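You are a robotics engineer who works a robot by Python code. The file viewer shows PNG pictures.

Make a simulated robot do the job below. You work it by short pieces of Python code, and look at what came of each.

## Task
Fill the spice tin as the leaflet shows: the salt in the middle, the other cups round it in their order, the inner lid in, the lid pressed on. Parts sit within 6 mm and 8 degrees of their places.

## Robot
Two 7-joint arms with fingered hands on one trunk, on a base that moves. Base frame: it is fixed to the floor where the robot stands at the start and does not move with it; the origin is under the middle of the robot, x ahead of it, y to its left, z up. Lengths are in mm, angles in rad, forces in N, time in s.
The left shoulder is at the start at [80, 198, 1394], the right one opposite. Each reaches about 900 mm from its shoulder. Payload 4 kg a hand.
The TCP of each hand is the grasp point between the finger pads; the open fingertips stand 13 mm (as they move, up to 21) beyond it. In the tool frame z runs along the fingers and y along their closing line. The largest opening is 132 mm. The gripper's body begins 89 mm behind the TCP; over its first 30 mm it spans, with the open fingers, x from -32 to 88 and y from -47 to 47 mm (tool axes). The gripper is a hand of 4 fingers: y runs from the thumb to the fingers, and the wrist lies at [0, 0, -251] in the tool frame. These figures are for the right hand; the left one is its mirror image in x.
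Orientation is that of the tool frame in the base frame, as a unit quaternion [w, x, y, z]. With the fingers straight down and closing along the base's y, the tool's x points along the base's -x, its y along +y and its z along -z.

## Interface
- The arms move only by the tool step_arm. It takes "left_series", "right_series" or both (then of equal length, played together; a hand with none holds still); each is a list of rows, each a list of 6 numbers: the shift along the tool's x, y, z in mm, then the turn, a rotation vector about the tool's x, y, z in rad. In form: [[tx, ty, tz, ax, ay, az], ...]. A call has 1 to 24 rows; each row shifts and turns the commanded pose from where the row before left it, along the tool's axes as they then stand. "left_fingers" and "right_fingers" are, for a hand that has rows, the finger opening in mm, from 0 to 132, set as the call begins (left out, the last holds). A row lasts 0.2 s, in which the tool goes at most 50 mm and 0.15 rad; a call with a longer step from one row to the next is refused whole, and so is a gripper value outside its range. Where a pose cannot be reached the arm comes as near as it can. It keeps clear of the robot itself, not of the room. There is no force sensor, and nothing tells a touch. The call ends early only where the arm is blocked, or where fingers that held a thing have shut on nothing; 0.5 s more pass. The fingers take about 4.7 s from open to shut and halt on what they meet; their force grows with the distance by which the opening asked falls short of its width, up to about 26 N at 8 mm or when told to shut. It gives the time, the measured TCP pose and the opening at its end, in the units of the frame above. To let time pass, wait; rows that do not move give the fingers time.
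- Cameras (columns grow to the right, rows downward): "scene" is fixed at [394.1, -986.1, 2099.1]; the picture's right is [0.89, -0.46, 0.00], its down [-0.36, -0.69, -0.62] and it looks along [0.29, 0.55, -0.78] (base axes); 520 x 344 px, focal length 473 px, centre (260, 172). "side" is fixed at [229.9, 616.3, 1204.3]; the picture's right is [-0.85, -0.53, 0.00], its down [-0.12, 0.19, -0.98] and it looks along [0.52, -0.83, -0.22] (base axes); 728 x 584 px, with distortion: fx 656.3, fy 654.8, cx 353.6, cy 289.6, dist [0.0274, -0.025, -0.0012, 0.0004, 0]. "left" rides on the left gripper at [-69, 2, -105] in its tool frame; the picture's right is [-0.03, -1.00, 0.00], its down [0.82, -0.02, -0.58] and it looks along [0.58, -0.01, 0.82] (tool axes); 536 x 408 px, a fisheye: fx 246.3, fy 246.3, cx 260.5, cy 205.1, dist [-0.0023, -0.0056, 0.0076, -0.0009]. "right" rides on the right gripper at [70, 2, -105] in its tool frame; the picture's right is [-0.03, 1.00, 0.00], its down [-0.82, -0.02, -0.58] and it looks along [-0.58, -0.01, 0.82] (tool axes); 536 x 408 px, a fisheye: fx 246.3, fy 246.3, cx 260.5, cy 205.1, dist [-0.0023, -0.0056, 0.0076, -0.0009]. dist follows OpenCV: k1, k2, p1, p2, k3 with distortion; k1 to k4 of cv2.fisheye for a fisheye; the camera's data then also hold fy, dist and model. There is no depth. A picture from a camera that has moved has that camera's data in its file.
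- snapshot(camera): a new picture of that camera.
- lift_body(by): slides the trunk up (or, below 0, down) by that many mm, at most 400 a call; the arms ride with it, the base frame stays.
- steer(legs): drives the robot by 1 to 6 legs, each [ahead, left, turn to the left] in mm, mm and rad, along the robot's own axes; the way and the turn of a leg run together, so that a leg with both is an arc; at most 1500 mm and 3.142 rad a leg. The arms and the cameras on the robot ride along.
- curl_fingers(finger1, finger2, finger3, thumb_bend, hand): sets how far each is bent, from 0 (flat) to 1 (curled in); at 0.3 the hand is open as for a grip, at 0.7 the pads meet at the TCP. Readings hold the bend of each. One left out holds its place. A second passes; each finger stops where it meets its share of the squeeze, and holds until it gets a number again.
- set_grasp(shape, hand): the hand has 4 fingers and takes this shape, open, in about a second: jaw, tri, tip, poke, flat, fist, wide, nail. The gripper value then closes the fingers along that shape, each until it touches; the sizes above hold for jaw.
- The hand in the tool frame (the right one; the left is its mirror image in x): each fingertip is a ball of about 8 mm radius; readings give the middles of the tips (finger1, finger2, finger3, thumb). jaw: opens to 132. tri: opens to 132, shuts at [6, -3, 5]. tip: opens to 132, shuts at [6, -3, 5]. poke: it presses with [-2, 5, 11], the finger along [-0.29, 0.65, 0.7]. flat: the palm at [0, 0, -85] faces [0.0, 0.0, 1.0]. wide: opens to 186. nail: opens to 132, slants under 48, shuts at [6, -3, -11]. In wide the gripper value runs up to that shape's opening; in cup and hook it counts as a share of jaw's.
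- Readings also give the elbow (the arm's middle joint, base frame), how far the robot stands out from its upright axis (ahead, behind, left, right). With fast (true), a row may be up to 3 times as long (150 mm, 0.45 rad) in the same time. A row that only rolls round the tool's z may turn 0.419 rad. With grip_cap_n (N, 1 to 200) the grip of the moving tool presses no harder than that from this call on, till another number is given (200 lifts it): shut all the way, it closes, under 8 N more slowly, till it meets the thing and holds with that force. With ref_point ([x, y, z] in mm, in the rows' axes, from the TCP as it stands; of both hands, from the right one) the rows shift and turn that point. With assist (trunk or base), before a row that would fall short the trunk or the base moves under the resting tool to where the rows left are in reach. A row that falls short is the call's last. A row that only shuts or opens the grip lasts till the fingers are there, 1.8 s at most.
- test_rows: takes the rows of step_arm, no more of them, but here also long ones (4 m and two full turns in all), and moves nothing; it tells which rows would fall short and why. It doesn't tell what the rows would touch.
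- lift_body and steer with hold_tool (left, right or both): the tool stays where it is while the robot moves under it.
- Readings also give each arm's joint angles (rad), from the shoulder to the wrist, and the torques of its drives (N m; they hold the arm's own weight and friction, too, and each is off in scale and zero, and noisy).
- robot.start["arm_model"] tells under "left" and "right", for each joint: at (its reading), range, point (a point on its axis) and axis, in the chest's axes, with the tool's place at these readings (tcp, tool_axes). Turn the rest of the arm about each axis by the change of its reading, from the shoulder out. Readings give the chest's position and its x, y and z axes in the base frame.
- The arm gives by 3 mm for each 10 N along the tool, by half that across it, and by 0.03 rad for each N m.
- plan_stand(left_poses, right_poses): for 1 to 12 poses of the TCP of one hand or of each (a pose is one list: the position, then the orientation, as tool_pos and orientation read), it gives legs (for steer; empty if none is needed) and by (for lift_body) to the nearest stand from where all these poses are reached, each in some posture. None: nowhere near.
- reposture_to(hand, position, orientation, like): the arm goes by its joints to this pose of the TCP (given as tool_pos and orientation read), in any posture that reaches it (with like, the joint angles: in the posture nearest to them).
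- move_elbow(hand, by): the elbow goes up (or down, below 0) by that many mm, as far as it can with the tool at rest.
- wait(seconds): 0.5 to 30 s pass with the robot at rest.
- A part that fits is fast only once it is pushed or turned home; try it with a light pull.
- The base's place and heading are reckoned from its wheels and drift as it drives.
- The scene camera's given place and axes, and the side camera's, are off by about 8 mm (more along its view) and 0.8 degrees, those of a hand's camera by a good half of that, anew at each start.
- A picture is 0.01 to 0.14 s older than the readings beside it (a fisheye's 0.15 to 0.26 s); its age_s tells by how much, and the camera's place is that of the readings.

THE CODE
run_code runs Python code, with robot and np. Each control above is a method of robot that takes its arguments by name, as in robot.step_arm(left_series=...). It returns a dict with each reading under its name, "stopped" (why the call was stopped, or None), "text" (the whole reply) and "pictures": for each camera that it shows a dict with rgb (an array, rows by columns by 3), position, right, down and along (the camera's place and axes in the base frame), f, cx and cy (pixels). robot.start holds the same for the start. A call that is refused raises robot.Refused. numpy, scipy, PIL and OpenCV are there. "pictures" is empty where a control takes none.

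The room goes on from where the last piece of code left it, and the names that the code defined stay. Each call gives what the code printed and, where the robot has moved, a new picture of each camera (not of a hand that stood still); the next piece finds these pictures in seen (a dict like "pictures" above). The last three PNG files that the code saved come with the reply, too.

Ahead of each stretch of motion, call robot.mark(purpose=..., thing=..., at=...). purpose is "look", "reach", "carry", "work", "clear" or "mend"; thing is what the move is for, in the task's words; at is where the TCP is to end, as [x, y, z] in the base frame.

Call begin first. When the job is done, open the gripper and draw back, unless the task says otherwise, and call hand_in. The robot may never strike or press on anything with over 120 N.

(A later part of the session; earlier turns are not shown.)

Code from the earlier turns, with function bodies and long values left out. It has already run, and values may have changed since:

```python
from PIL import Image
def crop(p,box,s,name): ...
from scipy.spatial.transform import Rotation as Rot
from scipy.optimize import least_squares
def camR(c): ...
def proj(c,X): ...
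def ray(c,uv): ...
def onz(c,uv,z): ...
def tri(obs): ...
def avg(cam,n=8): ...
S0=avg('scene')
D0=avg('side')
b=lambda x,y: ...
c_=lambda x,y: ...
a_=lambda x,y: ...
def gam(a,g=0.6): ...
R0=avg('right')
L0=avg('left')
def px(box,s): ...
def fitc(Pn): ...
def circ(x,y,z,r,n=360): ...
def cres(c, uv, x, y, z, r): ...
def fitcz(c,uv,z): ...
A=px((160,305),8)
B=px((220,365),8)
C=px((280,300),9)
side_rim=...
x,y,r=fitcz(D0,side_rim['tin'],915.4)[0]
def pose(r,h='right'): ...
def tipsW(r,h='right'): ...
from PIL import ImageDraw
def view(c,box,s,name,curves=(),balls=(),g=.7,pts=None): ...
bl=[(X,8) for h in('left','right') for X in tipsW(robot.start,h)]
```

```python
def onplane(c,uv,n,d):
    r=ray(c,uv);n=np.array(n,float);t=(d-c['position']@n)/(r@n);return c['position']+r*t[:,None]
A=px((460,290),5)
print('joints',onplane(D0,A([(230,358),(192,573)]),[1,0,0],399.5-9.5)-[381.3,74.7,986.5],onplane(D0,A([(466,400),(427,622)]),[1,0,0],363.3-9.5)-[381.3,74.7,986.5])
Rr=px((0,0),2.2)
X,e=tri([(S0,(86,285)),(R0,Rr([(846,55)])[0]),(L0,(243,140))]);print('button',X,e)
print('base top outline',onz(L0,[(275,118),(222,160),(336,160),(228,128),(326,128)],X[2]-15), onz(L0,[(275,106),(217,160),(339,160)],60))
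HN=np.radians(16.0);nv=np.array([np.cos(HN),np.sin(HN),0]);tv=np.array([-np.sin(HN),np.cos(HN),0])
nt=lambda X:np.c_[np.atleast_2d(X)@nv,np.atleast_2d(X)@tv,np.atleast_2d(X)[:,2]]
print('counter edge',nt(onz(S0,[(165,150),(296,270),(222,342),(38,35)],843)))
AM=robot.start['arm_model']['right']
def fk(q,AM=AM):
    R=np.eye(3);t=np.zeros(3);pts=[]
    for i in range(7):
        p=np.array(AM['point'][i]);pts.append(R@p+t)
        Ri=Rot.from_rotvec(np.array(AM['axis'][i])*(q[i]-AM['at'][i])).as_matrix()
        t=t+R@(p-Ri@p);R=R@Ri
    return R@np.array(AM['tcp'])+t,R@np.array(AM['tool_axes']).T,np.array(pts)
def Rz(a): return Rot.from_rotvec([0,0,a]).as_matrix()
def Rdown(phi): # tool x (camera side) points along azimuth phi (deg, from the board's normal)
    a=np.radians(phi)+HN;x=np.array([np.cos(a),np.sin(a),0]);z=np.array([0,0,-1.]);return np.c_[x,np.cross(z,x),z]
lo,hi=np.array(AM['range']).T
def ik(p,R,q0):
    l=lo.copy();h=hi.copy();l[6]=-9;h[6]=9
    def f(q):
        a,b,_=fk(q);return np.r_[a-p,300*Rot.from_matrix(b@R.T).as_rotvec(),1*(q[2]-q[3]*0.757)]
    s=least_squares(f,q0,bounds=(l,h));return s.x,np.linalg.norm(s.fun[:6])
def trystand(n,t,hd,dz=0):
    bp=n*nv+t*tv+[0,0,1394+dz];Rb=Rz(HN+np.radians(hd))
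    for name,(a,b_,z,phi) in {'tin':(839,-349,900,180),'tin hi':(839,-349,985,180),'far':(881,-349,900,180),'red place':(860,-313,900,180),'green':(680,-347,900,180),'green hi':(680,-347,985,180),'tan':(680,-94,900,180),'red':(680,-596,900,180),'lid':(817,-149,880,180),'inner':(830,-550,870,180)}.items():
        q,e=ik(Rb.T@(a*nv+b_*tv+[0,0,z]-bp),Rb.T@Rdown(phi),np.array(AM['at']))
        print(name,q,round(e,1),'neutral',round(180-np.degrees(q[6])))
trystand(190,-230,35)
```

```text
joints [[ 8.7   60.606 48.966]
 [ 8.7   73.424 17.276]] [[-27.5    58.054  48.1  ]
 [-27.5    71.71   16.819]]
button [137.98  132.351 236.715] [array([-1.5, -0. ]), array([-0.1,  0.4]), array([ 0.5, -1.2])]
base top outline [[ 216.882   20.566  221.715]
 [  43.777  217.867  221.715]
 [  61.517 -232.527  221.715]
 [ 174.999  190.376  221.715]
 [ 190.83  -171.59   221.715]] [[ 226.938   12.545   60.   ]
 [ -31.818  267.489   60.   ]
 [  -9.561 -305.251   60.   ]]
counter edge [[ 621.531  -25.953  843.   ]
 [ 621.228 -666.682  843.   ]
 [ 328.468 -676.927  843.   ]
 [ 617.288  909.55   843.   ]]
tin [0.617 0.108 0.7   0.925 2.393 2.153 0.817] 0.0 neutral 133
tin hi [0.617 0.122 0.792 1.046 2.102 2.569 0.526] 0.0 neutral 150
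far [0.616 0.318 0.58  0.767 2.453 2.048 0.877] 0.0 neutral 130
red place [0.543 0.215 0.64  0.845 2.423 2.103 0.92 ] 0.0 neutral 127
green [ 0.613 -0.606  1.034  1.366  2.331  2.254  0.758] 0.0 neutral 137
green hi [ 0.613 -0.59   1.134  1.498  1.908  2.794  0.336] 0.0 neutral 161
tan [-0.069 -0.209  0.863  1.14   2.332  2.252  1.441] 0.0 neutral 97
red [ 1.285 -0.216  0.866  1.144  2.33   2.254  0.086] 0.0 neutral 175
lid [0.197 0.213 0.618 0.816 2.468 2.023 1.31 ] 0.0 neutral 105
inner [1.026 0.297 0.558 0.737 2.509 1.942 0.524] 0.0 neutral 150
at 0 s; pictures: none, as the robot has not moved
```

```python
th=HN+np.radians(35);tg=170*nv-230*tv
leg=Rz(-th/2)@tg/np.sinc(th/2/np.pi)
end=tg+Rz(th)@np.array(robot.start['right_tool_pos'])
robot.mark(purpose='reach',thing='salt cup',at=end.round().tolist())
r=robot.steer(legs=[[float(leg[0]),float(leg[1]),float(th)]])
print(r['text'])
```

```text
time_s: 2.8
left_tool_pos: [406.1, 169.9, 987.0]
left_orientation: [-0.001, -0.429, 0.903, 0.0]
left_grip_width: 131.7
left_shape: jaw
left_bend: [0.3, 0.3, 0.3, 0.3]
left_fingertips: [[-18.4, 74.2, 5.3], [17.9, 74.1, 5.5], [18.7, -73.6, 4.9], [-18.5, -74.1, 4.4]]
left_joint angles: [-0.387, -0.611, 1.248, 1.368, 2.011, 2.679, -2.314]
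left_joint torques: [-0.02, 6.9, 10.77, 6.02, 0.13, -0.1, -0.06]
left_elbow: [149.7, 30.5, 1143.8]
right_tool_pos: [673.7, -89.8, 987.2]
right_orientation: [-0.001, -0.429, 0.903, 0.0]
right_grip_width: 131.8
right_shape: jaw
right_bend: [0.3, 0.3, 0.3, 0.3]
right_fingertips: [[17.9, 74.0, 4.9], [-18.3, 74.1, 5.3], [-17.9, -74.2, 4.7], [18.7, -74.0, 5.4]]
right_joint angles: [0.36, -0.719, 1.19, 1.566, 1.93, 2.77, 0.0]
right_joint torques: [-0.31, 5.32, 9.47, 5.45, 0.07, -0.06, 0.15]
right_elbow: [429.2, -241.6, 1134.8]
trunk travel left (down, up): [-804.0, 36.0]
robot x, y, heading: [227.4, -176.3, 0.889]
stands out: [475.0, 275.0, 308.0, 380.0]
chest position: [223.6, -171.3, 1393.4]
chest axes: [[0.6321, 0.7749, -0.0004], [-0.7749, 0.6321, -0.0011], [-0.0006, 0.001, 1.0]]
at 3 s; pictures: scene, right, left, side
```

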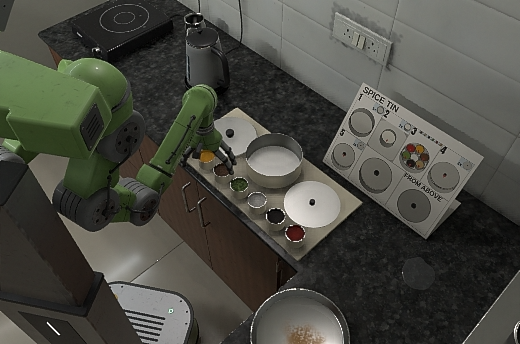

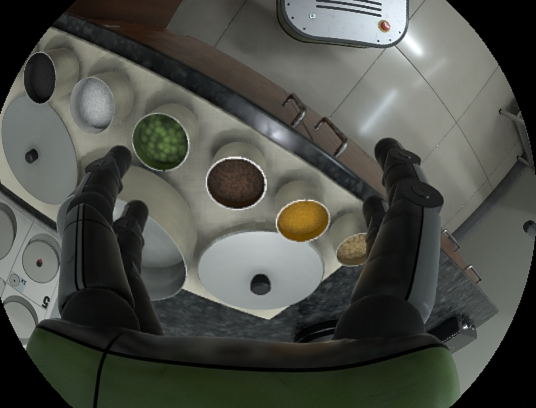

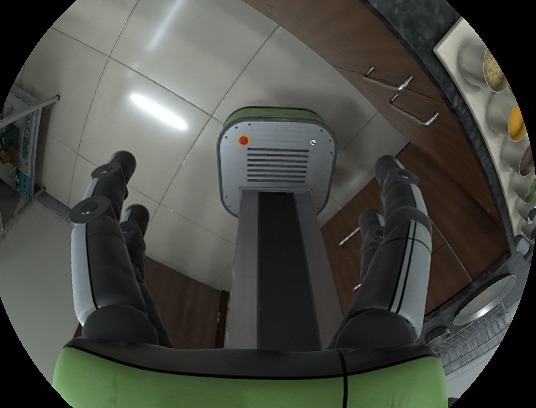

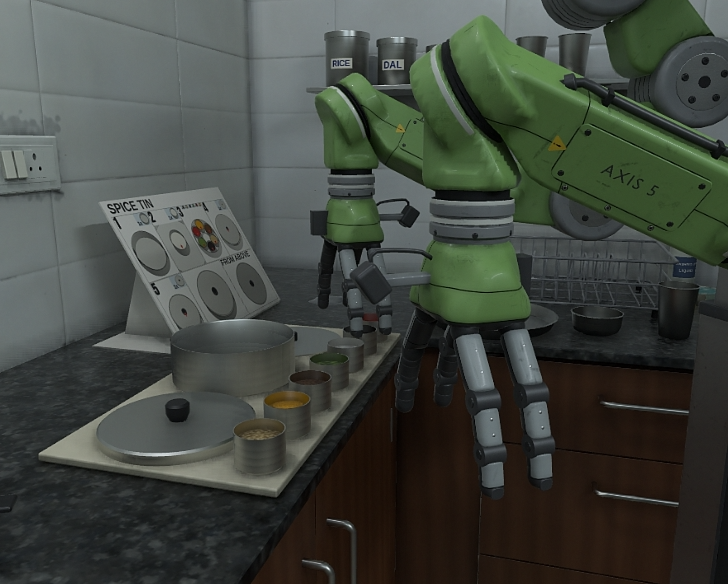

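```python
VIEWS={}
def grab(name,n=5,cams=('right','side','scene')):
    v={c:avg(c,n) for c in cams};r=robot.snapshot(camera='right');v['r']={k:x for k,x in r.items() if k!='pictures'};VIEWS[name]=v;return v
v1=grab('v1');print(v1['r'].keys())
if 'right_tool_pos' not in v1['r']: v1['r']=r
bl=[(X,8) for h in('left','right') for X in tipsW(v1['r'],h)]
view(v1['side'],(305,270,565,510),4.5,'a.png',balls=bl)
view(v1['right'],(0,30,400,330),3,'b.png')
r=robot.set_grasp(shape='tip',hand='right')
def show(r):
    print({k:v for k,v in r.items() if k in('stopped','time_s','chest position') or k.startswith('right_')})
show(r)
```

```text
dict_keys(['stopped', 'text', 'taken'])
{'stopped': None, 'time_s': 3.7, 'right_tool_pos': [676.3, -91.3, 986.8], 'right_orientation': [-0.001, -0.429, 0.903, 0.0], 'right_grip_width': 131.8, 'right_shape': 'tip', 'right_bend': [0.3, 0.3, 0.3, 0.3], 'right_fingertips': [[17.9, 74.0, 4.9], [-18.3, 74.1, 5.3], [-17.9, -74.2, 4.7], [18.7, -74.0, 5.4]], 'right_joint angles': [0.358, -0.719, 1.189, 1.564, 1.93, 2.77, 0.002], 'right_joint torques': [-0.2, 4.81, 9.72, 5.71, 0.05, 0.0, 0.1], 'right_elbow': [429.2, -241.6, 1134.8], 'chest position': [226.7, -171.7, 1394.1]}
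at 4 s; pictures: scene, side, a.png, b.png
```

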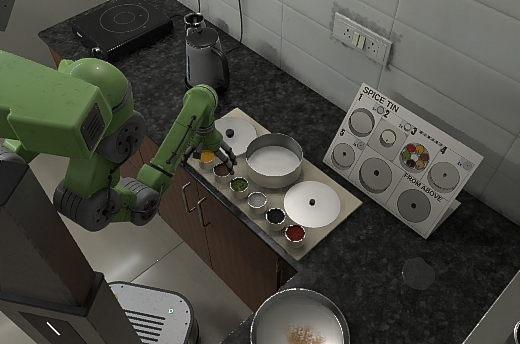

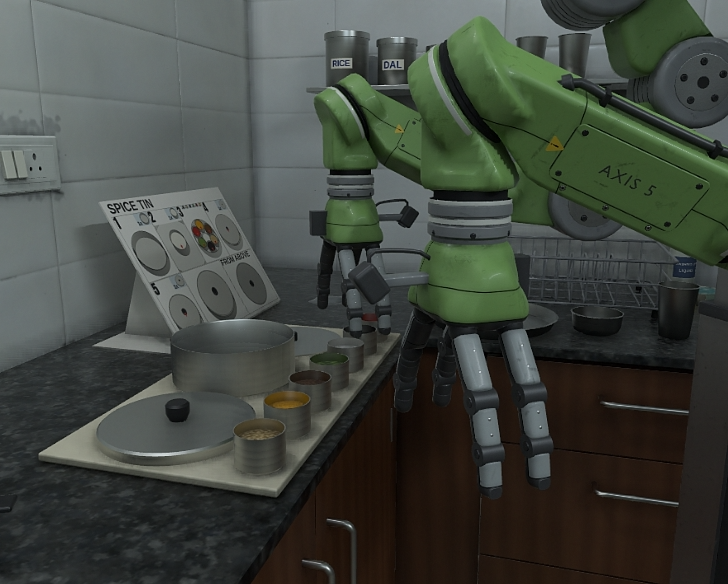

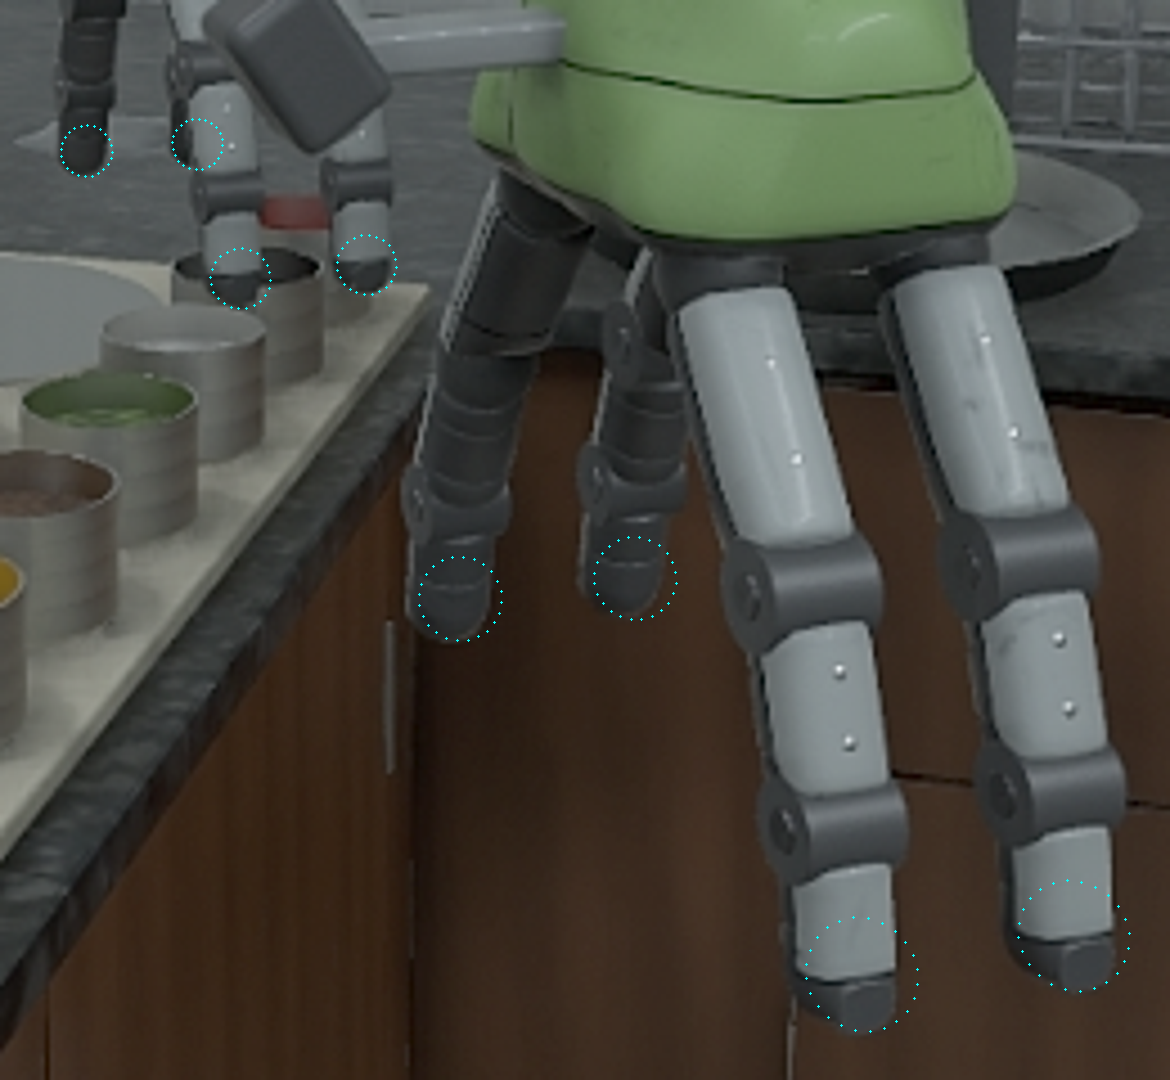

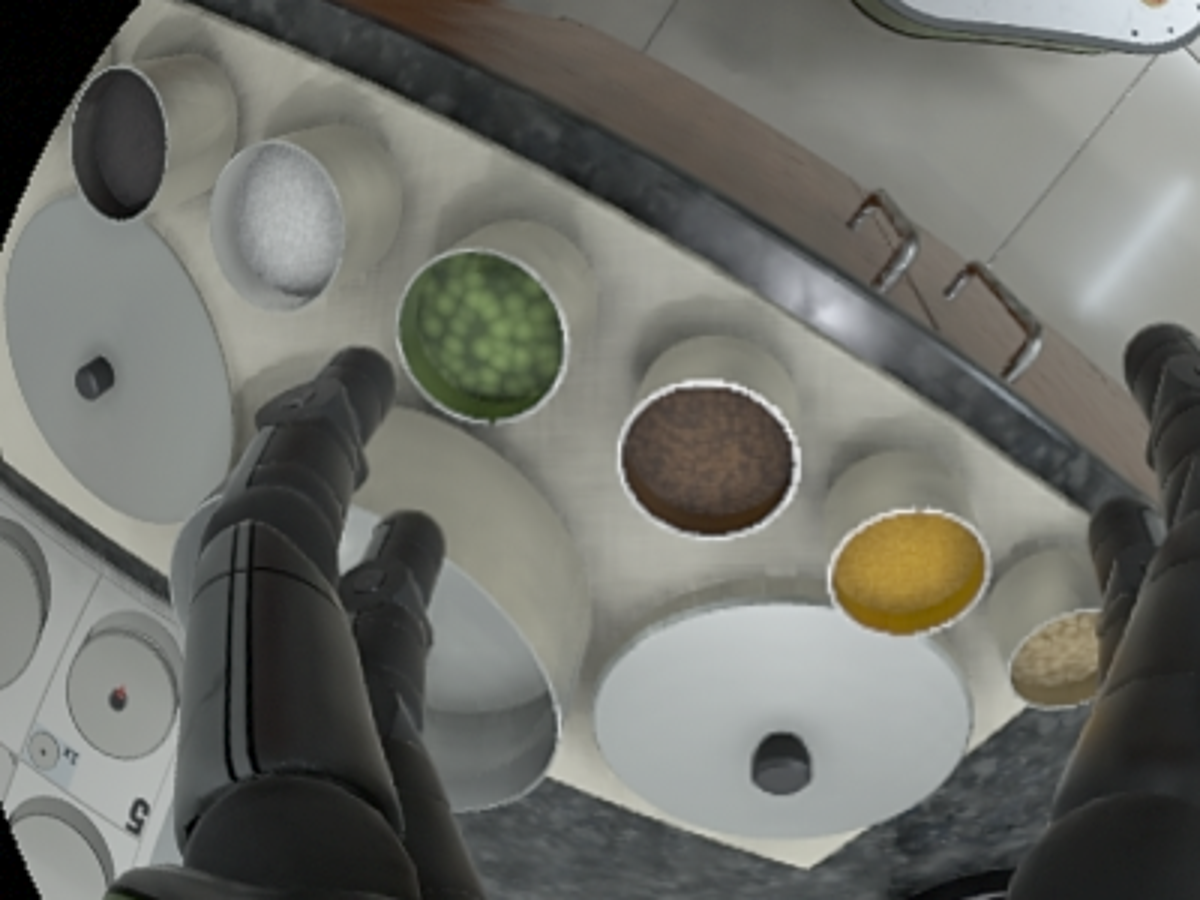

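```python
LAST=r
def grab(name,n=5,cams=('right','side','scene')):
    v={c:avg(c,n) for c in cams};v['r']={k:x for k,x in LAST.items() if k!='pictures'};VIEWS[name]=v;return v
v1=grab('v1')
from scipy.ndimage import gaussian_filter1d
def phi_of(R,near=None):
    a=np.degrees(np.arctan2(R[1,0],R[0,0])-HN)
    if near is None: near=PHI
    return a+360*np.round((near-a)/360)
PHI=215.
def plan(wps,v=42,w=0.135,blend=12,ease=2.0,slow_end=None):
    """wps: list of (tcp, phi). Returns rows of a smooth path from the measured pose."""
    p0,R0_=pose(LAST);f0=phi_of(R0_);E=Rot.from_matrix(R0_@Rdown(f0).T).as_rotvec()
    K=np.array([np.r_[p0,f0]]+[np.r_[p,f] for p,f in wps],float)
    seg=np.maximum(np.linalg.norm(np.diff(K[:,:3],axis=0),axis=1),np.abs(np.radians(np.diff(K[:,3])))*v/w)+1e-6
    s=np.r_[0,np.cumsum(seg)];N=max(int(s[-1]*2),20);u=np.linspace(0,s[-1],N)
    D=np.c_[[np.interp(u,s,K[:,i]) for i in range(4)]].T
    if len(wps)>1 and blend:
        m=N-1;X=np.r_[2*D[0]-D[m:0:-1],D,2*D[-1]-D[-2::-1]]
        D=gaussian_filter1d(X,blend*N/s[-1],axis=0)[m:m+N]
    ds=np.maximum(np.linalg.norm(np.diff(D[:,:3],axis=0),axis=1),np.abs(np.radians(np.diff(D[:,3])))*v/w)+1e-9
    S=np.cumsum(ds)-ds/2;Lg=ds.sum();acc=v/ease
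    sp=np.minimum(v,np.minimum(np.sqrt(2*acc*S),np.sqrt(2*(slow_end or acc)*(Lg-S))))
    T=np.r_[0,np.cumsum(ds/sp)];n=int(np.ceil(T[-1]));tt=np.linspace(0,T[-1],n+1)
    Q=np.c_[[np.interp(tt,T,D[:,i]) for i in range(4)]].T
    Rs=[Rot.from_rotvec(E*(1-i/n)).as_matrix()@Rdown(q[3]) for i,q in enumerate(Q)]
    rows=[np.r_[Rs[i].T@(Q[i+1,:3]-Q[i,:3]),Rot.from_matrix(Rs[i].T@Rs[i+1]).as_rotvec()].tolist() for i in range(n)]
    return rows,Q
def go(wps,fingers=None,cap=None,test=True,**k):
    global LAST,PHI
    rows,Q=plan(wps,**k);assert len(rows)<=24,len(rows)
    kw={}
    if fingers is not None: kw['right_fingers']=fingers
    if cap is not None: kw['grip_cap_n']=cap
    LAST=robot.step_arm(right_series=rows,**kw)
    p,R=pose(LAST);PHI=phi_of(R,wps[-1][1])
    print(len(rows),'rows; stopped',LAST['stopped'],'tcp',p,'err',p-wps[-1][0],'phi %.1f'%PHI,'z axis',R[:,2],'q',LAST['right_joint angles'],'chest',LAST['chest position'])
    print(' tips',LAST['right_fingertips'],LAST['right_bend'],LAST['right_grip_width'])
    return LAST
tg=np.array([773,-223,955.])-Rdown(230)@[18,0,0]
rows,Q=plan([(tg,230)]);print(Q);print(robot.test_rows(right_series=rows)['text'])
robot.mark(purpose='reach',thing='salt cup',at=tg.round().tolist())
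go([(tg,230)],fingers=76)
v2=grab('v2')
```

```text
[[ 676.3    -91.3    986.8    214.823]
 [ 683.28   -99.034  984.666  215.842]
 [ 702.413 -120.233  978.817  218.633]
 [ 728.311 -148.928  970.9    222.412]
 [ 754.209 -177.623  962.983  226.19 ]
 [ 773.341 -198.822  957.134  228.982]
 [ 780.321 -206.556  955.     230.   ]]
every row is in reach
right fingertips at the last pose, as now bent (base frame): [[704.0, -193.0, 951.0], [719.0, -160.0, 951.0], [854.0, -220.0, 951.0], [839.0, -253.0, 951.0]]
6 rows; stopped None tcp [ 779.1 -206.6  955.4] err [-1.221 -0.044  0.4  ] phi 229.8 z axis [ 0.003 -0.001 -1.   ] q [0.806, -0.483, 1.127, 1.276, 2.18, 2.471, -0.459] chest [227.6, -171.1, 1398.3]
 tips [[18.2, 45.7, 4.6], [-17.1, 46.0, 4.9], [-18.1, -45.9, 4.5], [17.9, -46.4, 5.5]] [0.47, 0.47, 0.47, 0.47] 75.9
at 6 s; pictures: scene, right, side
```

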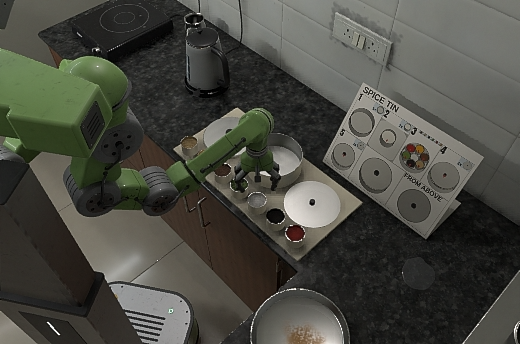

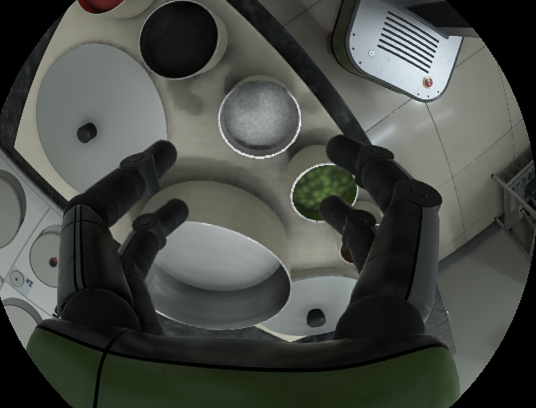

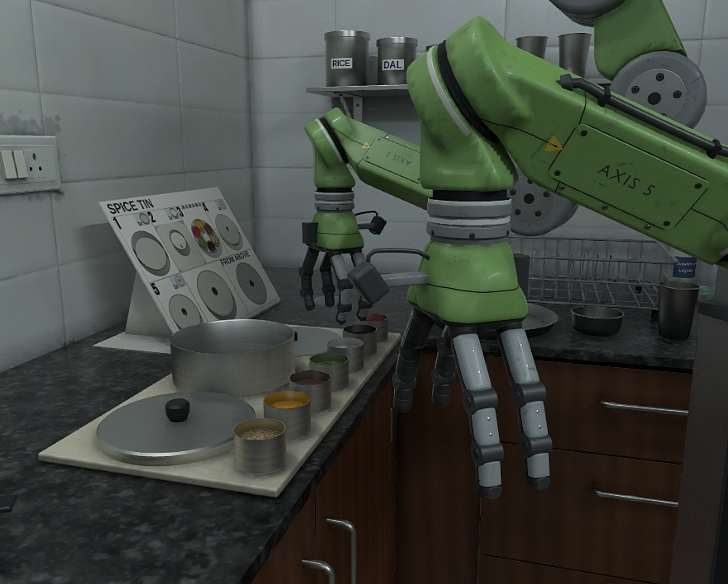

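```python
bl=[(X,8) for X in tipsW(v2['r'])]
view(v2['side'],(285,225,385,335),9,'a.png',balls=bl,g=.55)
view(v2['right'],(30,0,460,350),3,'b.png',g=.5)
view(v2['scene'],(220,145,300,215),12,'c.png',balls=bl,g=.55)
```

```text
at 6 s; pictures: a.png, b.png, c.png
```

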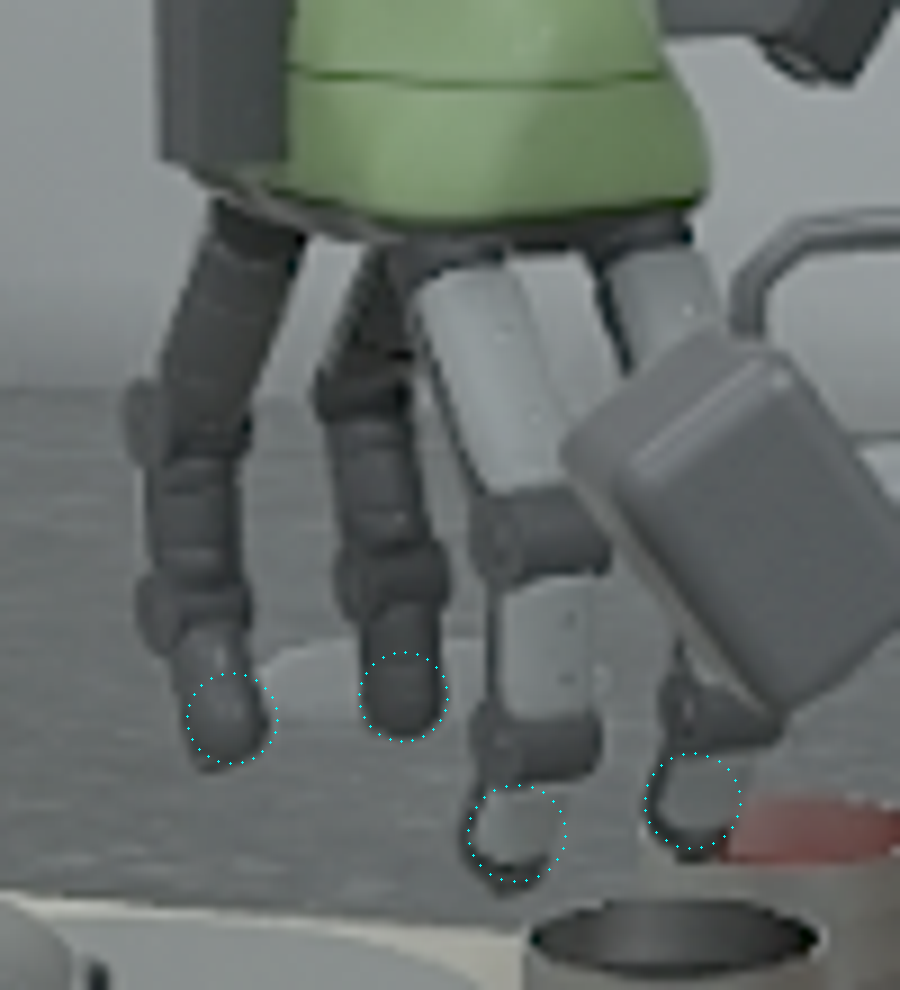

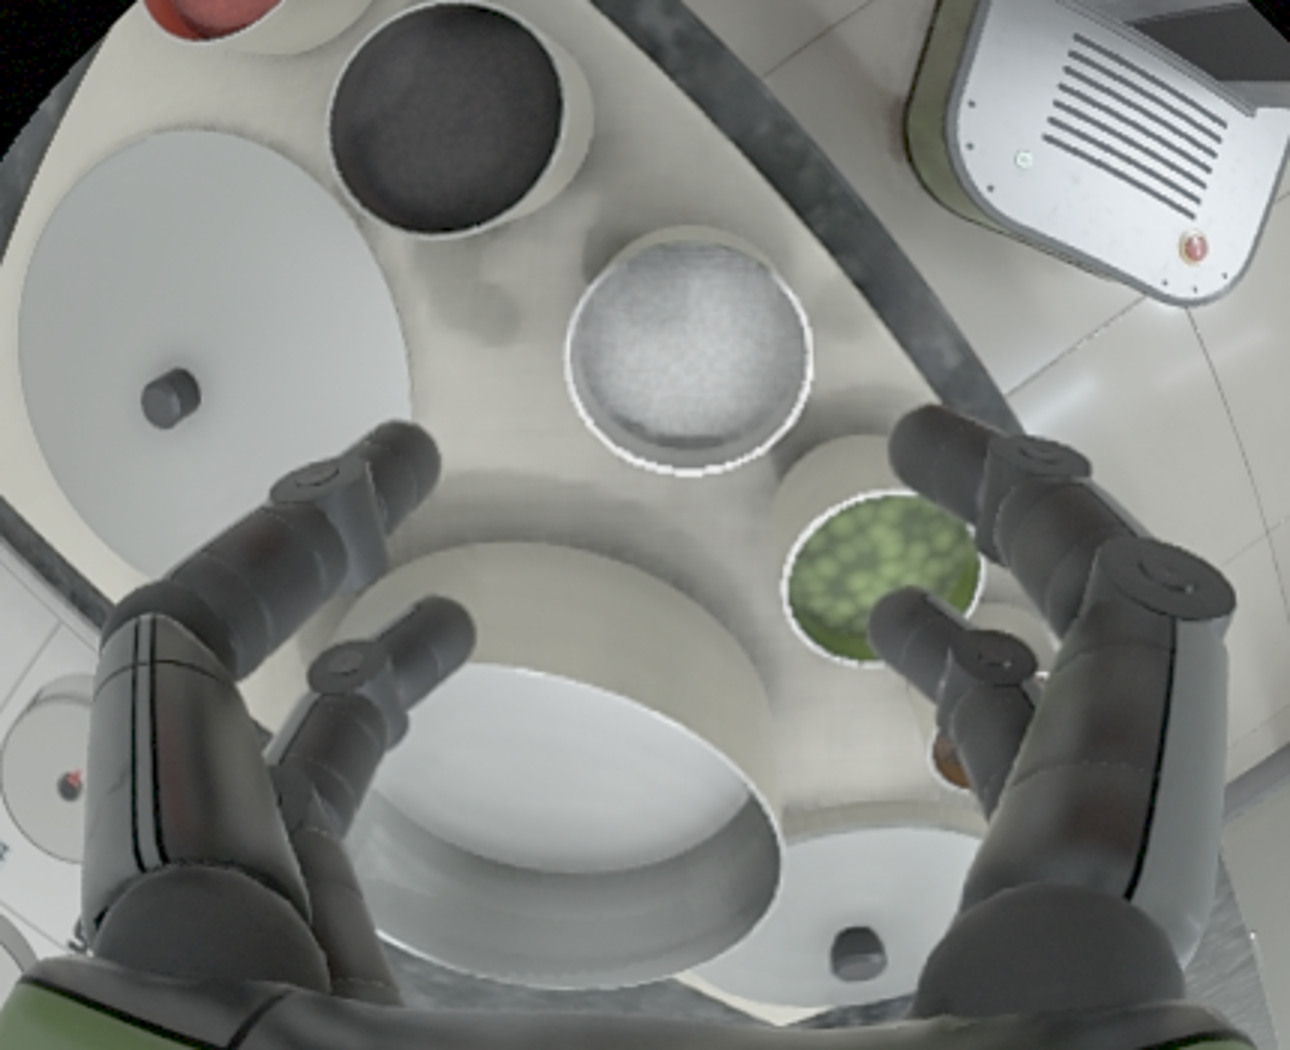

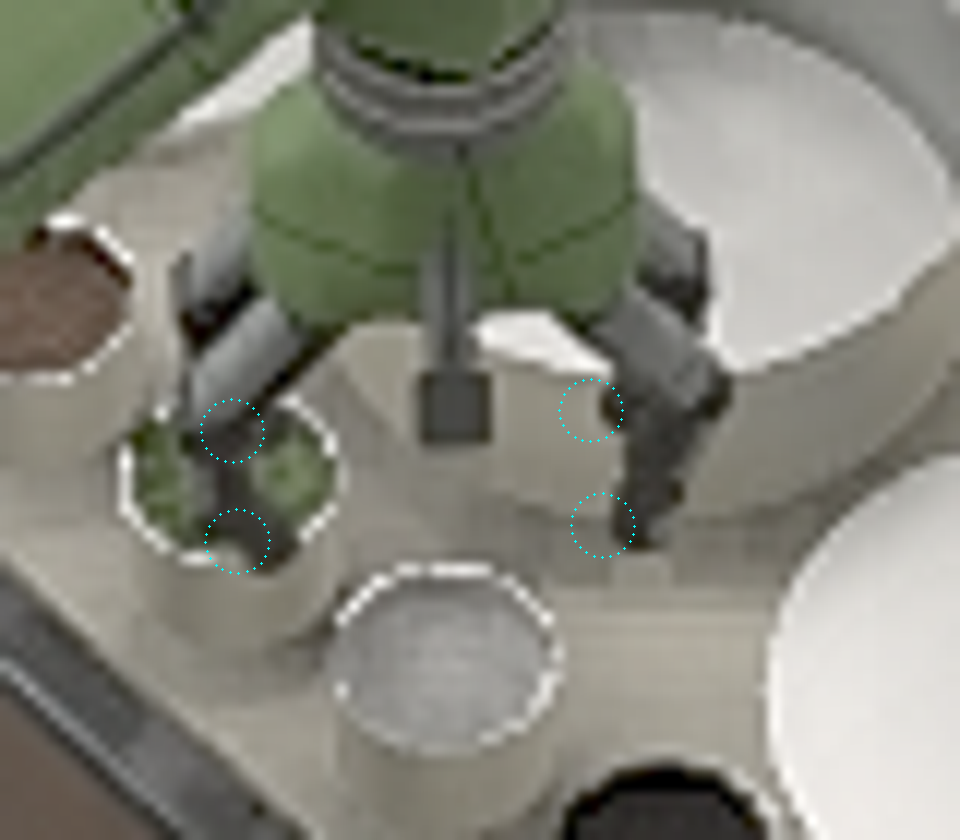

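```python
VIEWS['v0']={'right':R0,'side':D0,'scene':S0,'r':{k:x for k,x in robot.start.items() if k!='pictures'}}
for k,v in VIEWS.items():
    p,R=pose(v['r']);c=v['right'];print(k,R.T@(c['position']-p),Rot.from_matrix(camR(c)@R).as_rotvec())
def orth(M): 
    u,_,w=np.linalg.svd(M);return u@w
MP=np.mean([pose(v['r'])[1].T@(v['right']['position']-pose(v['r'])[0]) for v in VIEWS.values()],0)
MR=orth(np.mean([camR(v['right'])@pose(v['r'])[1] for v in VIEWS.values()],0))
def corr(c,d):
    c2=dict(c);R=orth(camR(c));c2['position']=c['position']+R.T@d[:3]
    R=Rot.from_rotvec(np.array(d[3:6])*1e-3).as_matrix()@R;c2['right'],c2['down'],c2['along']=R;return c2
def toolcam(c): 
    c2=dict(c);c2['position']=MP;c2['right'],c2['down'],c2['along']=MR;return c2
CUPS=['tan','yellow','brown','green','salt','black','red']
A=px((0,30),3);B=px((30,0),3)
OB=[] # (view,cam,object,kind,uv,sigma)
for k,pts in {'black':[(71,140),(122,66),(167,140),(125,221)],'salt':[(212,215),(272,140),(344,235),(285,310)],'green':[(398,330),(478,249),(567,345),(490,422)],'brown':[(620,458),(710,383),(797,462),(710,538)],'yellow':[(830,578),(915,510),(988,565),(900,636)]}.items(): OB.append(('v1','right',k,'mid',A(pts),.6))
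for k,pts in {'black':[(328,130),(450,1),(564,110),(440,237)],'salt':[(567,360),(690,242),(811,355),(690,472)],'green':[(785,590),(895,492),(982,565),(865,664)],'tin':[(480,665),(640,703),(750,785),(782,860),(720,957),(580,990),(400,950)]}.items(): OB.append(('v2','right',k,'mid',B(pts),.6))
OB.append(('v1','right','tin','mid',A([(450,565),(520,635),(561,720),(520,798)]),.6))
for k,uv in side_rim.items(): OB.append(('v0','side',k,'out',uv,.4))
# fingertip outlines: (view,cam,finger index,uv)
C=px((70,120),3.5);Dd=px((285,225),9);E_=px((220,145),12)
FB=[('v2','right',3,B([(385,423),(405,420),(430,435),(441,463),(432,490)])),('v2','right',2,B([(425,598),(445,596),(468,612),(476,637),(465,662)])),
('v2','right',0,B([(950,407),(928,405),(900,420),(888,450),(900,482)])),('v2','right',1,B([(920,589),(900,588),(876,603),(868,630),(880,657)])),
('v0','right',3,C([(150,96),(175,88),(205,100),(218,130),(212,155)])),('v0','right',2,C([(207,290),(232,280),(262,290),(275,320)])),
('v0','right',0,C([(1140,67),(1113,60),(1080,74),(1064,108),(1070,135)])),('v0','right',1,C([(1095,272),(1068,264),(1038,277),(1025,305)])),
('v2','side',2,Dd([(181,715),(188,745),(245,760),(268,728),(262,695)])),('v2','side',3,Dd([(361,695),(372,727),(430,729),(445,697)])),('v2','side',1,Dd([(462,810),(461,840),(480,872),(545,865)])),('v2','side',0,Dd([(645,785),(644,812),(662,845)]))]
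def ballres(c,uv,X,r=8):
    d=ray(c,uv);w=X-c['position'];L=np.linalg.norm(w)
    return (np.arccos(np.clip(d@w/L,-1,1))-np.arcsin(r/L))*c['f']
PAR={'right':np.zeros(6),'side':np.zeros(6),'scene':np.zeros(6),'cupz':np.array([894.]),'cupr':np.array([28.4]),'tinz':np.array([915.]),'tinr':np.array([92.5]),'tin':np.array([901.,-106]),'half':np.array([.7]),'ballr':np.array([8.])}
for k in CUPS: PAR[k]=fitcz(D0,side_rim[k],894)[0][:2]
def getcam(Pm,vn,cn):
    d=Pm[cn]+(Pm.get('d_'+vn,0) if cn=='right' else 0);return corr(VIEWS[vn][cn],d)
def cpar(Pm,k,kind):
    if 'c_'+k in Pm: return tuple(Pm['c_'+k])
    t='tin' if k.startswith('tin') else 'cup'
    z=Pm[t+'z'][0]+(Pm['floor'][0] if '_in' in k else 0)
    return (*Pm[k],z,Pm[t+'r'][0]+{'mid':0,'out':1,'in':-1}[kind]*Pm['half'][0])
def bundle(verbose=True):
    global PAR
    for o in OB:
        if o[1]=='right': PAR.setdefault('d_'+o[0],np.zeros(6))
    keys=list(PAR);sz=np.cumsum([0]+[len(PAR[k]) for k in keys])
    un=lambda x:{k:x[sz[i]:sz[i+1]] for i,k in enumerate(keys)}
    def f(x,rep=False):
        Pm=un(x);out=[];cams={}
        def gc(vn,cn):
            key=(vn if cn=='right' else '',cn)
            if key not in cams: cams[key]=getcam(Pm,vn,cn)
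            return cams[key]
        for vn,cn,k,kind,uv,sg in OB:
            e=cres(gc(vn,cn),uv,*cpar(Pm,k,kind));out.append(e/sg)
            if rep: print(vn,cn,k,len(e),'%.2f/%.2f'%(e.mean(),e.std()),end='; ')
        tc=corr(toolcam(R0),Pm['right'])
        for vn,cn,i,uv in FB:
            if cn=='right': e=ballres(tc,uv,np.array(VIEWS[vn]['r']['right_fingertips'][i]),Pm['ballr'][0]);out.append(e/1.5)
            else: e=ballres(gc(vn,cn),uv,tipsW(VIEWS[vn]['r'])[i],Pm['ballr'][0]);out.append(e/.8)
            if rep: print(vn,cn,i,e.round(1),end='; ')
        out+=[Pm['right']/[5,5,5,9,9,9],Pm['side']/[8,8,12,14,14,14],Pm['scene']/[8,8,12,14,14,14],(Pm['half']-.7)/.3,(Pm['ballr']-8)/.3]
        if 'floor' in Pm: out.append((Pm['floor']-2)/1)
        for k in keys:
            if k.startswith('d_'): out.append(Pm[k]/[.4,.4,.4,1.5,1.5,1.5])
        return np.concatenate(out)
    s=least_squares(f,np.concatenate([PAR[k] for k in keys]),loss='soft_l1',f_scale=1.5,max_nfev=25)
    PAR=un(s.x)
    if verbose: f(s.x,True);print()
    sd=un(np.sqrt(np.diag(np.linalg.pinv(s.jac.T@s.jac))))
    for k in keys:
        if verbose or not k.startswith('d_'): print(k,PAR[k].round(2),'+-',sd[k].round(2))
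bundle()
```

```text
v1 [  68.483    3.004 -105.274] [ 0.477  0.489 -1.542]
v2 [  69.135    1.892 -104.947] [ 0.478  0.492 -1.54 ]
v0 [  69.704    2.271 -105.296] [ 0.477  0.491 -1.538]
v1 right black 4 -0.14/0.09; v1 right salt 4 -0.11/0.26; v1 right green 4 -0.03/0.11; v1 right brown 4 -0.25/0.11; v1 right yellow 4 -0.16/0.07; v2 right black 4 -0.10/0.16; v2 right salt 4 0.26/0.13; v2 right green 4 -0.10/0.07; v2 right tin 7 0.28/0.42; v1 right tin 4 0.03/0.47; v0 side tin 14 -0.09/0.20; v0 side tan 12 0.05/0.19; v0 side yellow 11 0.07/0.15; v0 side brown 8 0.14/0.19; v0 side green 8 0.18/0.15; v0 side salt 8 0.08/0.16; v0 side black 8 -0.10/0.15; v0 side red 8 0.06/0.12; v2 right 3 [ 0.4  0.9  0.3  0.1 -0.5]; v2 right 2 [ 0.3  0.4 -0.3 -0.5 -0.9]; v2 right 0 [ 0.6  0.1 -0.5 -0.5 -0.5]; v2 right 1 [-2.  -1.8 -0.8  0.4  1.4]; v0 right 3 [-0.7 -0.5 -0.1 -0.1 -0.5]; v0 right 2 [-1.  -0.3  0.9  1. ]; v0 right 0 [0.9 1.  1.  1.1 0.6]; v0 right 1 [-0.6 -0.7 -0.2  0.3]; v2 side 2 [ 0.2  0.3  0.1 -0.3 -0.3]; v2 side 3 [-0.7 -0.4  0.2  0.4]; v2 side 1 [0.5 0.  0.  0.1]; v2 side 0 [-0.5 -0.6  0.3]; 
right [ 4.99  6.02  0.8  -8.86  4.86  0.24] +- [0.61 0.6  0.57 3.66 3.68 2.45]
side [ 4.74 -1.23 -4.61  1.12  3.41  0.08] +- [3.23 1.95 4.7  1.68 3.2  2.76]
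scene [-0. -0. -0. -0. -0. -0.] +- [ 8.  8. 12. 14. 14. 14.]
cupz [893.74] +- [0.66]
cupr [28.39] +- [0.14]
tinz [917.51] +- [0.74]
tinr [92.33] +- [0.51]
tin [ 895.23 -100.58] +- [0.97 0.71]
half [0.93] +- [0.16]
ballr [7.9] +- [0.18]
tan [675.55  98.87] +- [1.1  1.31]
yellow [702.03  14.83] +- [0.78 0.93]
brown [724.38 -63.91] +- [0.63 0.67]
green [ 746.57 -142.54] +- [0.49 0.52]
salt [ 768.71 -221.44] +- [0.49 0.54]
black [ 791.38 -300.65] +- [0.59 0.74]
red [ 813.57 -378.94] +- [1.18 1.7 ]
d_v1 [-0.06 -0.08  0.   -0.25  0.22  0.03] +- [0.38 0.36 0.37 1.37 1.4  1.34]
d_v2 [-0.06  0.23  0.02  0.34  0.15 -0.18] +- [0.36 0.37 0.36 1.39 1.4  1.41]
at 6 s; pictures: none, as the robot has not moved
```

```python
def curl(**k):
    global LAST
    LAST=robot.curl_fingers(hand='right',**k)
    print(LAST['stopped'],LAST['right_tool_pos'],' tips',LAST['right_fingertips'],LAST['right_bend'],LAST['right_grip_width'],LAST['time_s'])
curl(finger1=0.08,thumb_bend=0.08,finger2=1,finger3=1)
v3=grab('v3')
view(v3['side'],(285,225,385,335),9,'a.png',g=.55)
view(v3['right'],(30,0,460,350),3,'b.png',g=.5)
view(v3['scene'],(220,145,300,215),12,'c.png',g=.55)
```

```text
None [779.2, -206.5, 955.5]  tips [[18.4, 80.1, -0.1], [-18.0, 5.5, -3.2], [-17.1, -6.4, -2.5], [18.0, -82.2, 1.6]] [0.24, 0.73, 0.73, 0.34] 147.4 7.3
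at 7 s; pictures: scene, right, side, a.png, b.png, c.png
```

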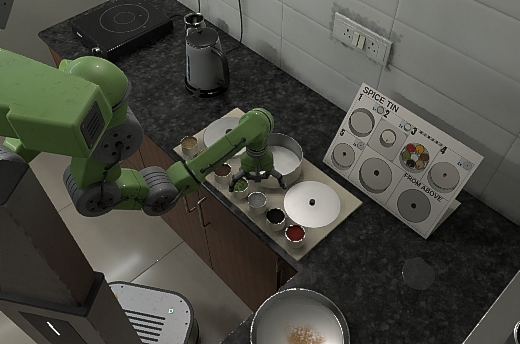

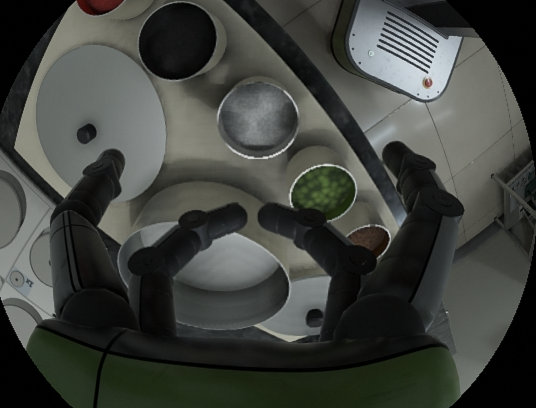

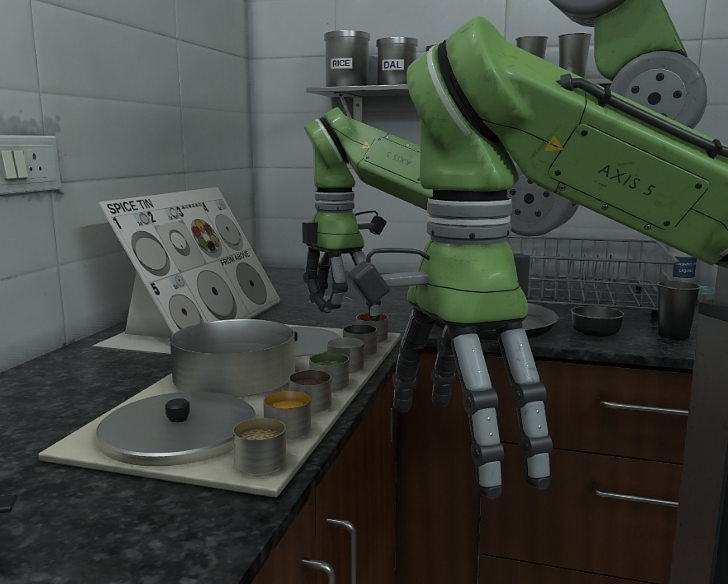

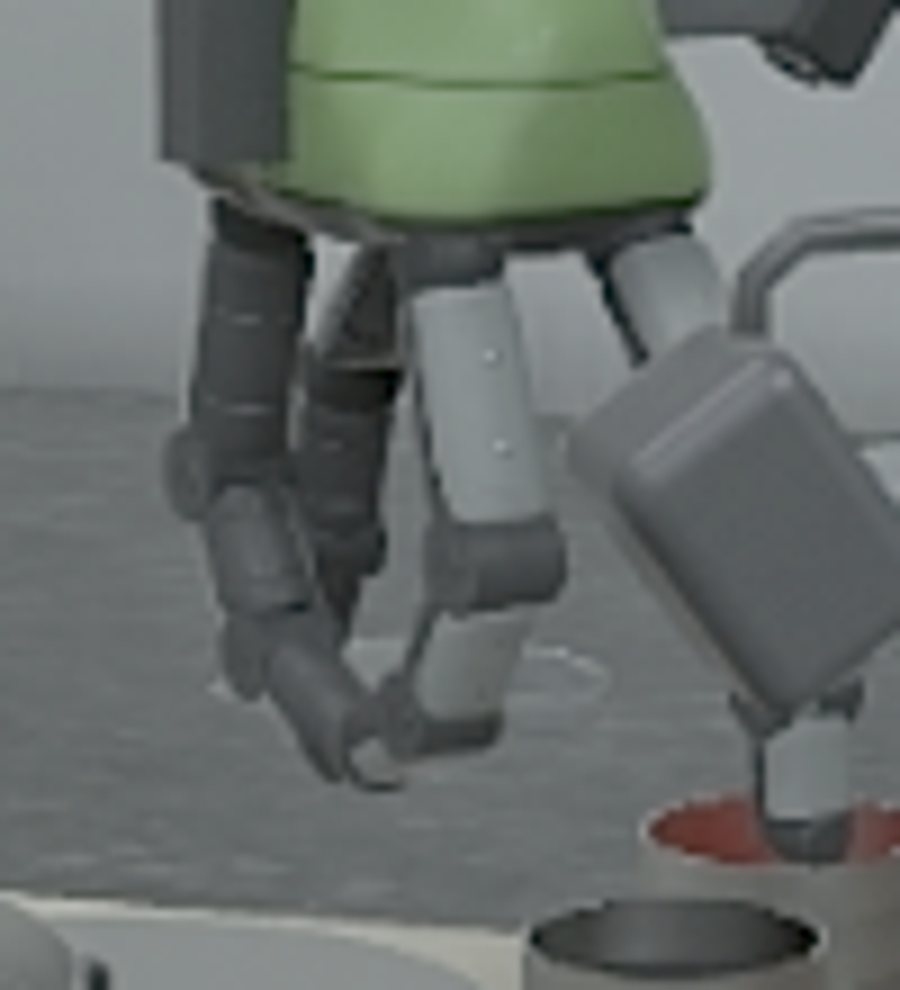

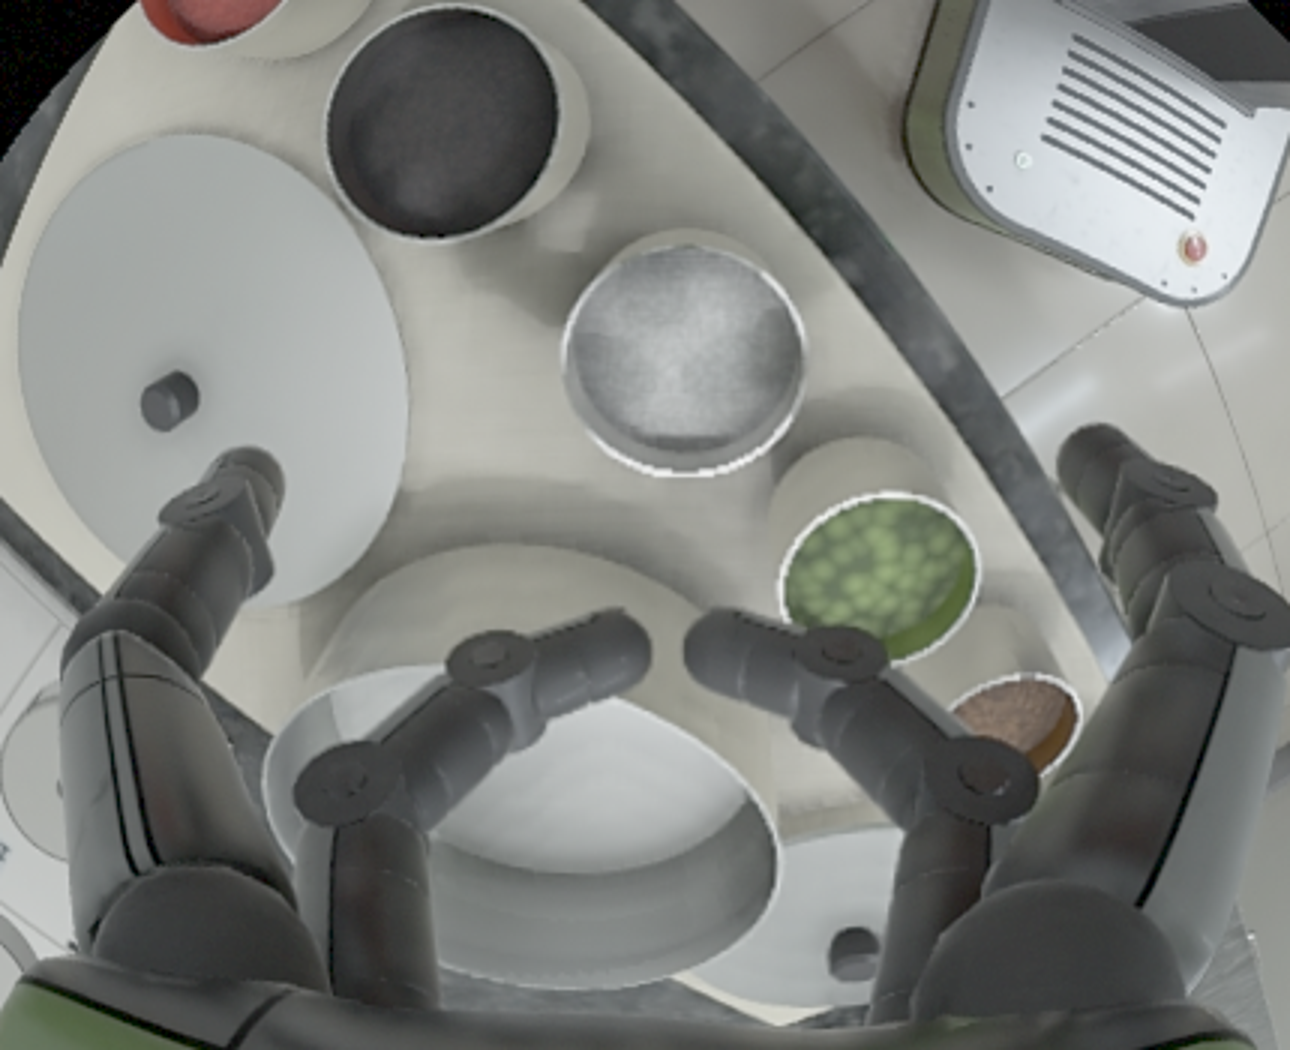

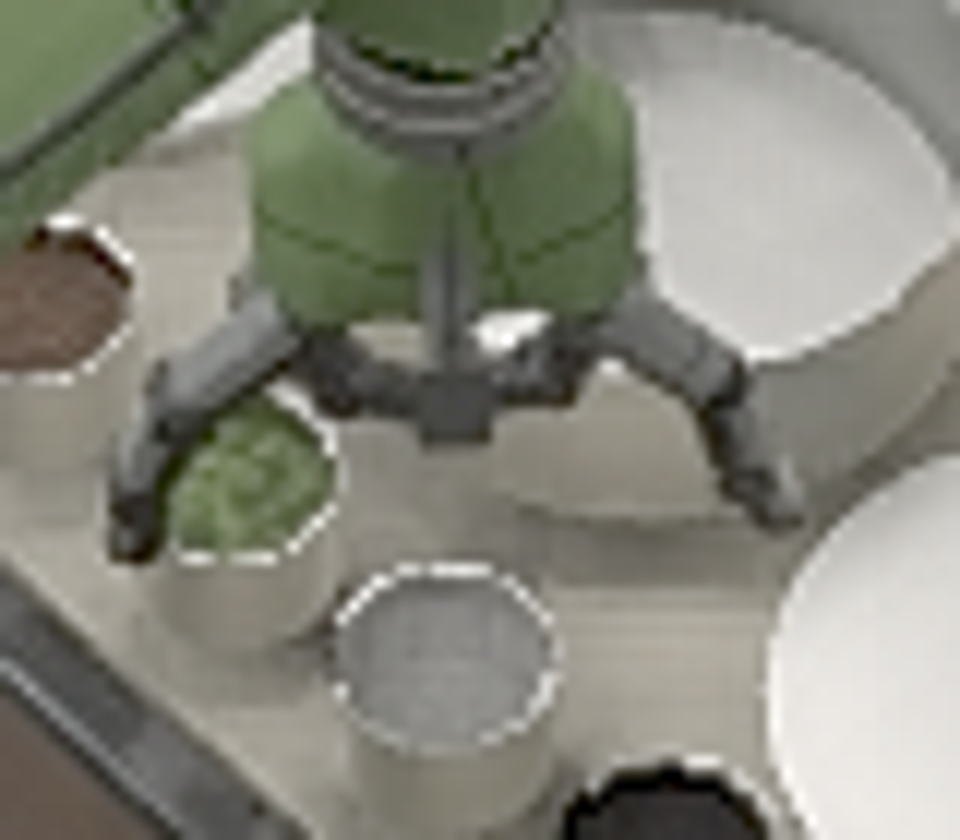

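```python
def wait(s=.5):
    global LAST
    LAST=robot.wait(seconds=s)
    print(LAST['right_tool_pos'],' tips',LAST['right_fingertips'],LAST['right_bend'],LAST['right_grip_width'],LAST['time_s'])
wait(.5)
v3=grab('v3')
tc=corr(toolcam(v3['right']),PAR['right'])
view(tc,(30,0,490,350),2.8,'b.png',g=.5,balls=[(np.array(X),8) for X in LAST['right_fingertips']])
B=px((30,0),3)
print('v2 f1 joints',onplane(tc,B([(1040,458),(1167,575)]),[1,0,0],28.5),'thumb',onplane(tc,B([(315,475)]),[1,0,0],28.5))
print('v2 f2,f3',onplane(tc,B([(992,655),(348,662)]),[1,0,0],-7.5))
print('v3 f1 joints',onplane(tc,B([(1168,487),(1238,598)]),[1,0,0],28.5),'thumb',onplane(tc,B([(202,502)]),[1,0,0],28.5))
print('v3 f2,f3',onplane(tc,B([(843,652),(982,777),(490,654),(347,782)]),[1,0,0],-7.5))
C=px((70,120),3.5);print('v0',onplane(tc,C([(1166,122),(1228,247)]),[1,0,0],28.5))
```

```text
[779.2, -206.5, 955.5]  tips [[17.9, 88.5, -3.3], [-17.9, 4.5, -3.5], [-17.7, -4.6, -3.5], [17.6, -93.7, -5.5]] [0.16, 0.74, 0.74, 0.23] 167.6 7.8
v2 f1 joints [[ 28.5    52.361 -21.759]
 [ 28.5    55.041 -51.555]] thumb [[ 28.5   -46.952 -20.946]]
v2 f2,f3 [[ -7.5    53.504 -18.188]
 [ -7.5   -53.986 -17.114]]
v3 f1 joints [[ 28.5    69.361 -29.243]
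 [ 28.5    62.229 -55.98 ]] thumb [[ 28.5   -64.382 -26.268]]
v3 f2,f3 [[ -7.5    28.639 -16.231]
 [ -7.5    43.615 -44.471]
 [ -7.5   -28.34  -15.141]
 [ -7.5   -43.408 -44.44 ]]
v0 [[ 28.5    64.953 -22.519]
 [ 28.5    56.219 -50.901]]
at 8 s; pictures: scene, right, side, b.png
```

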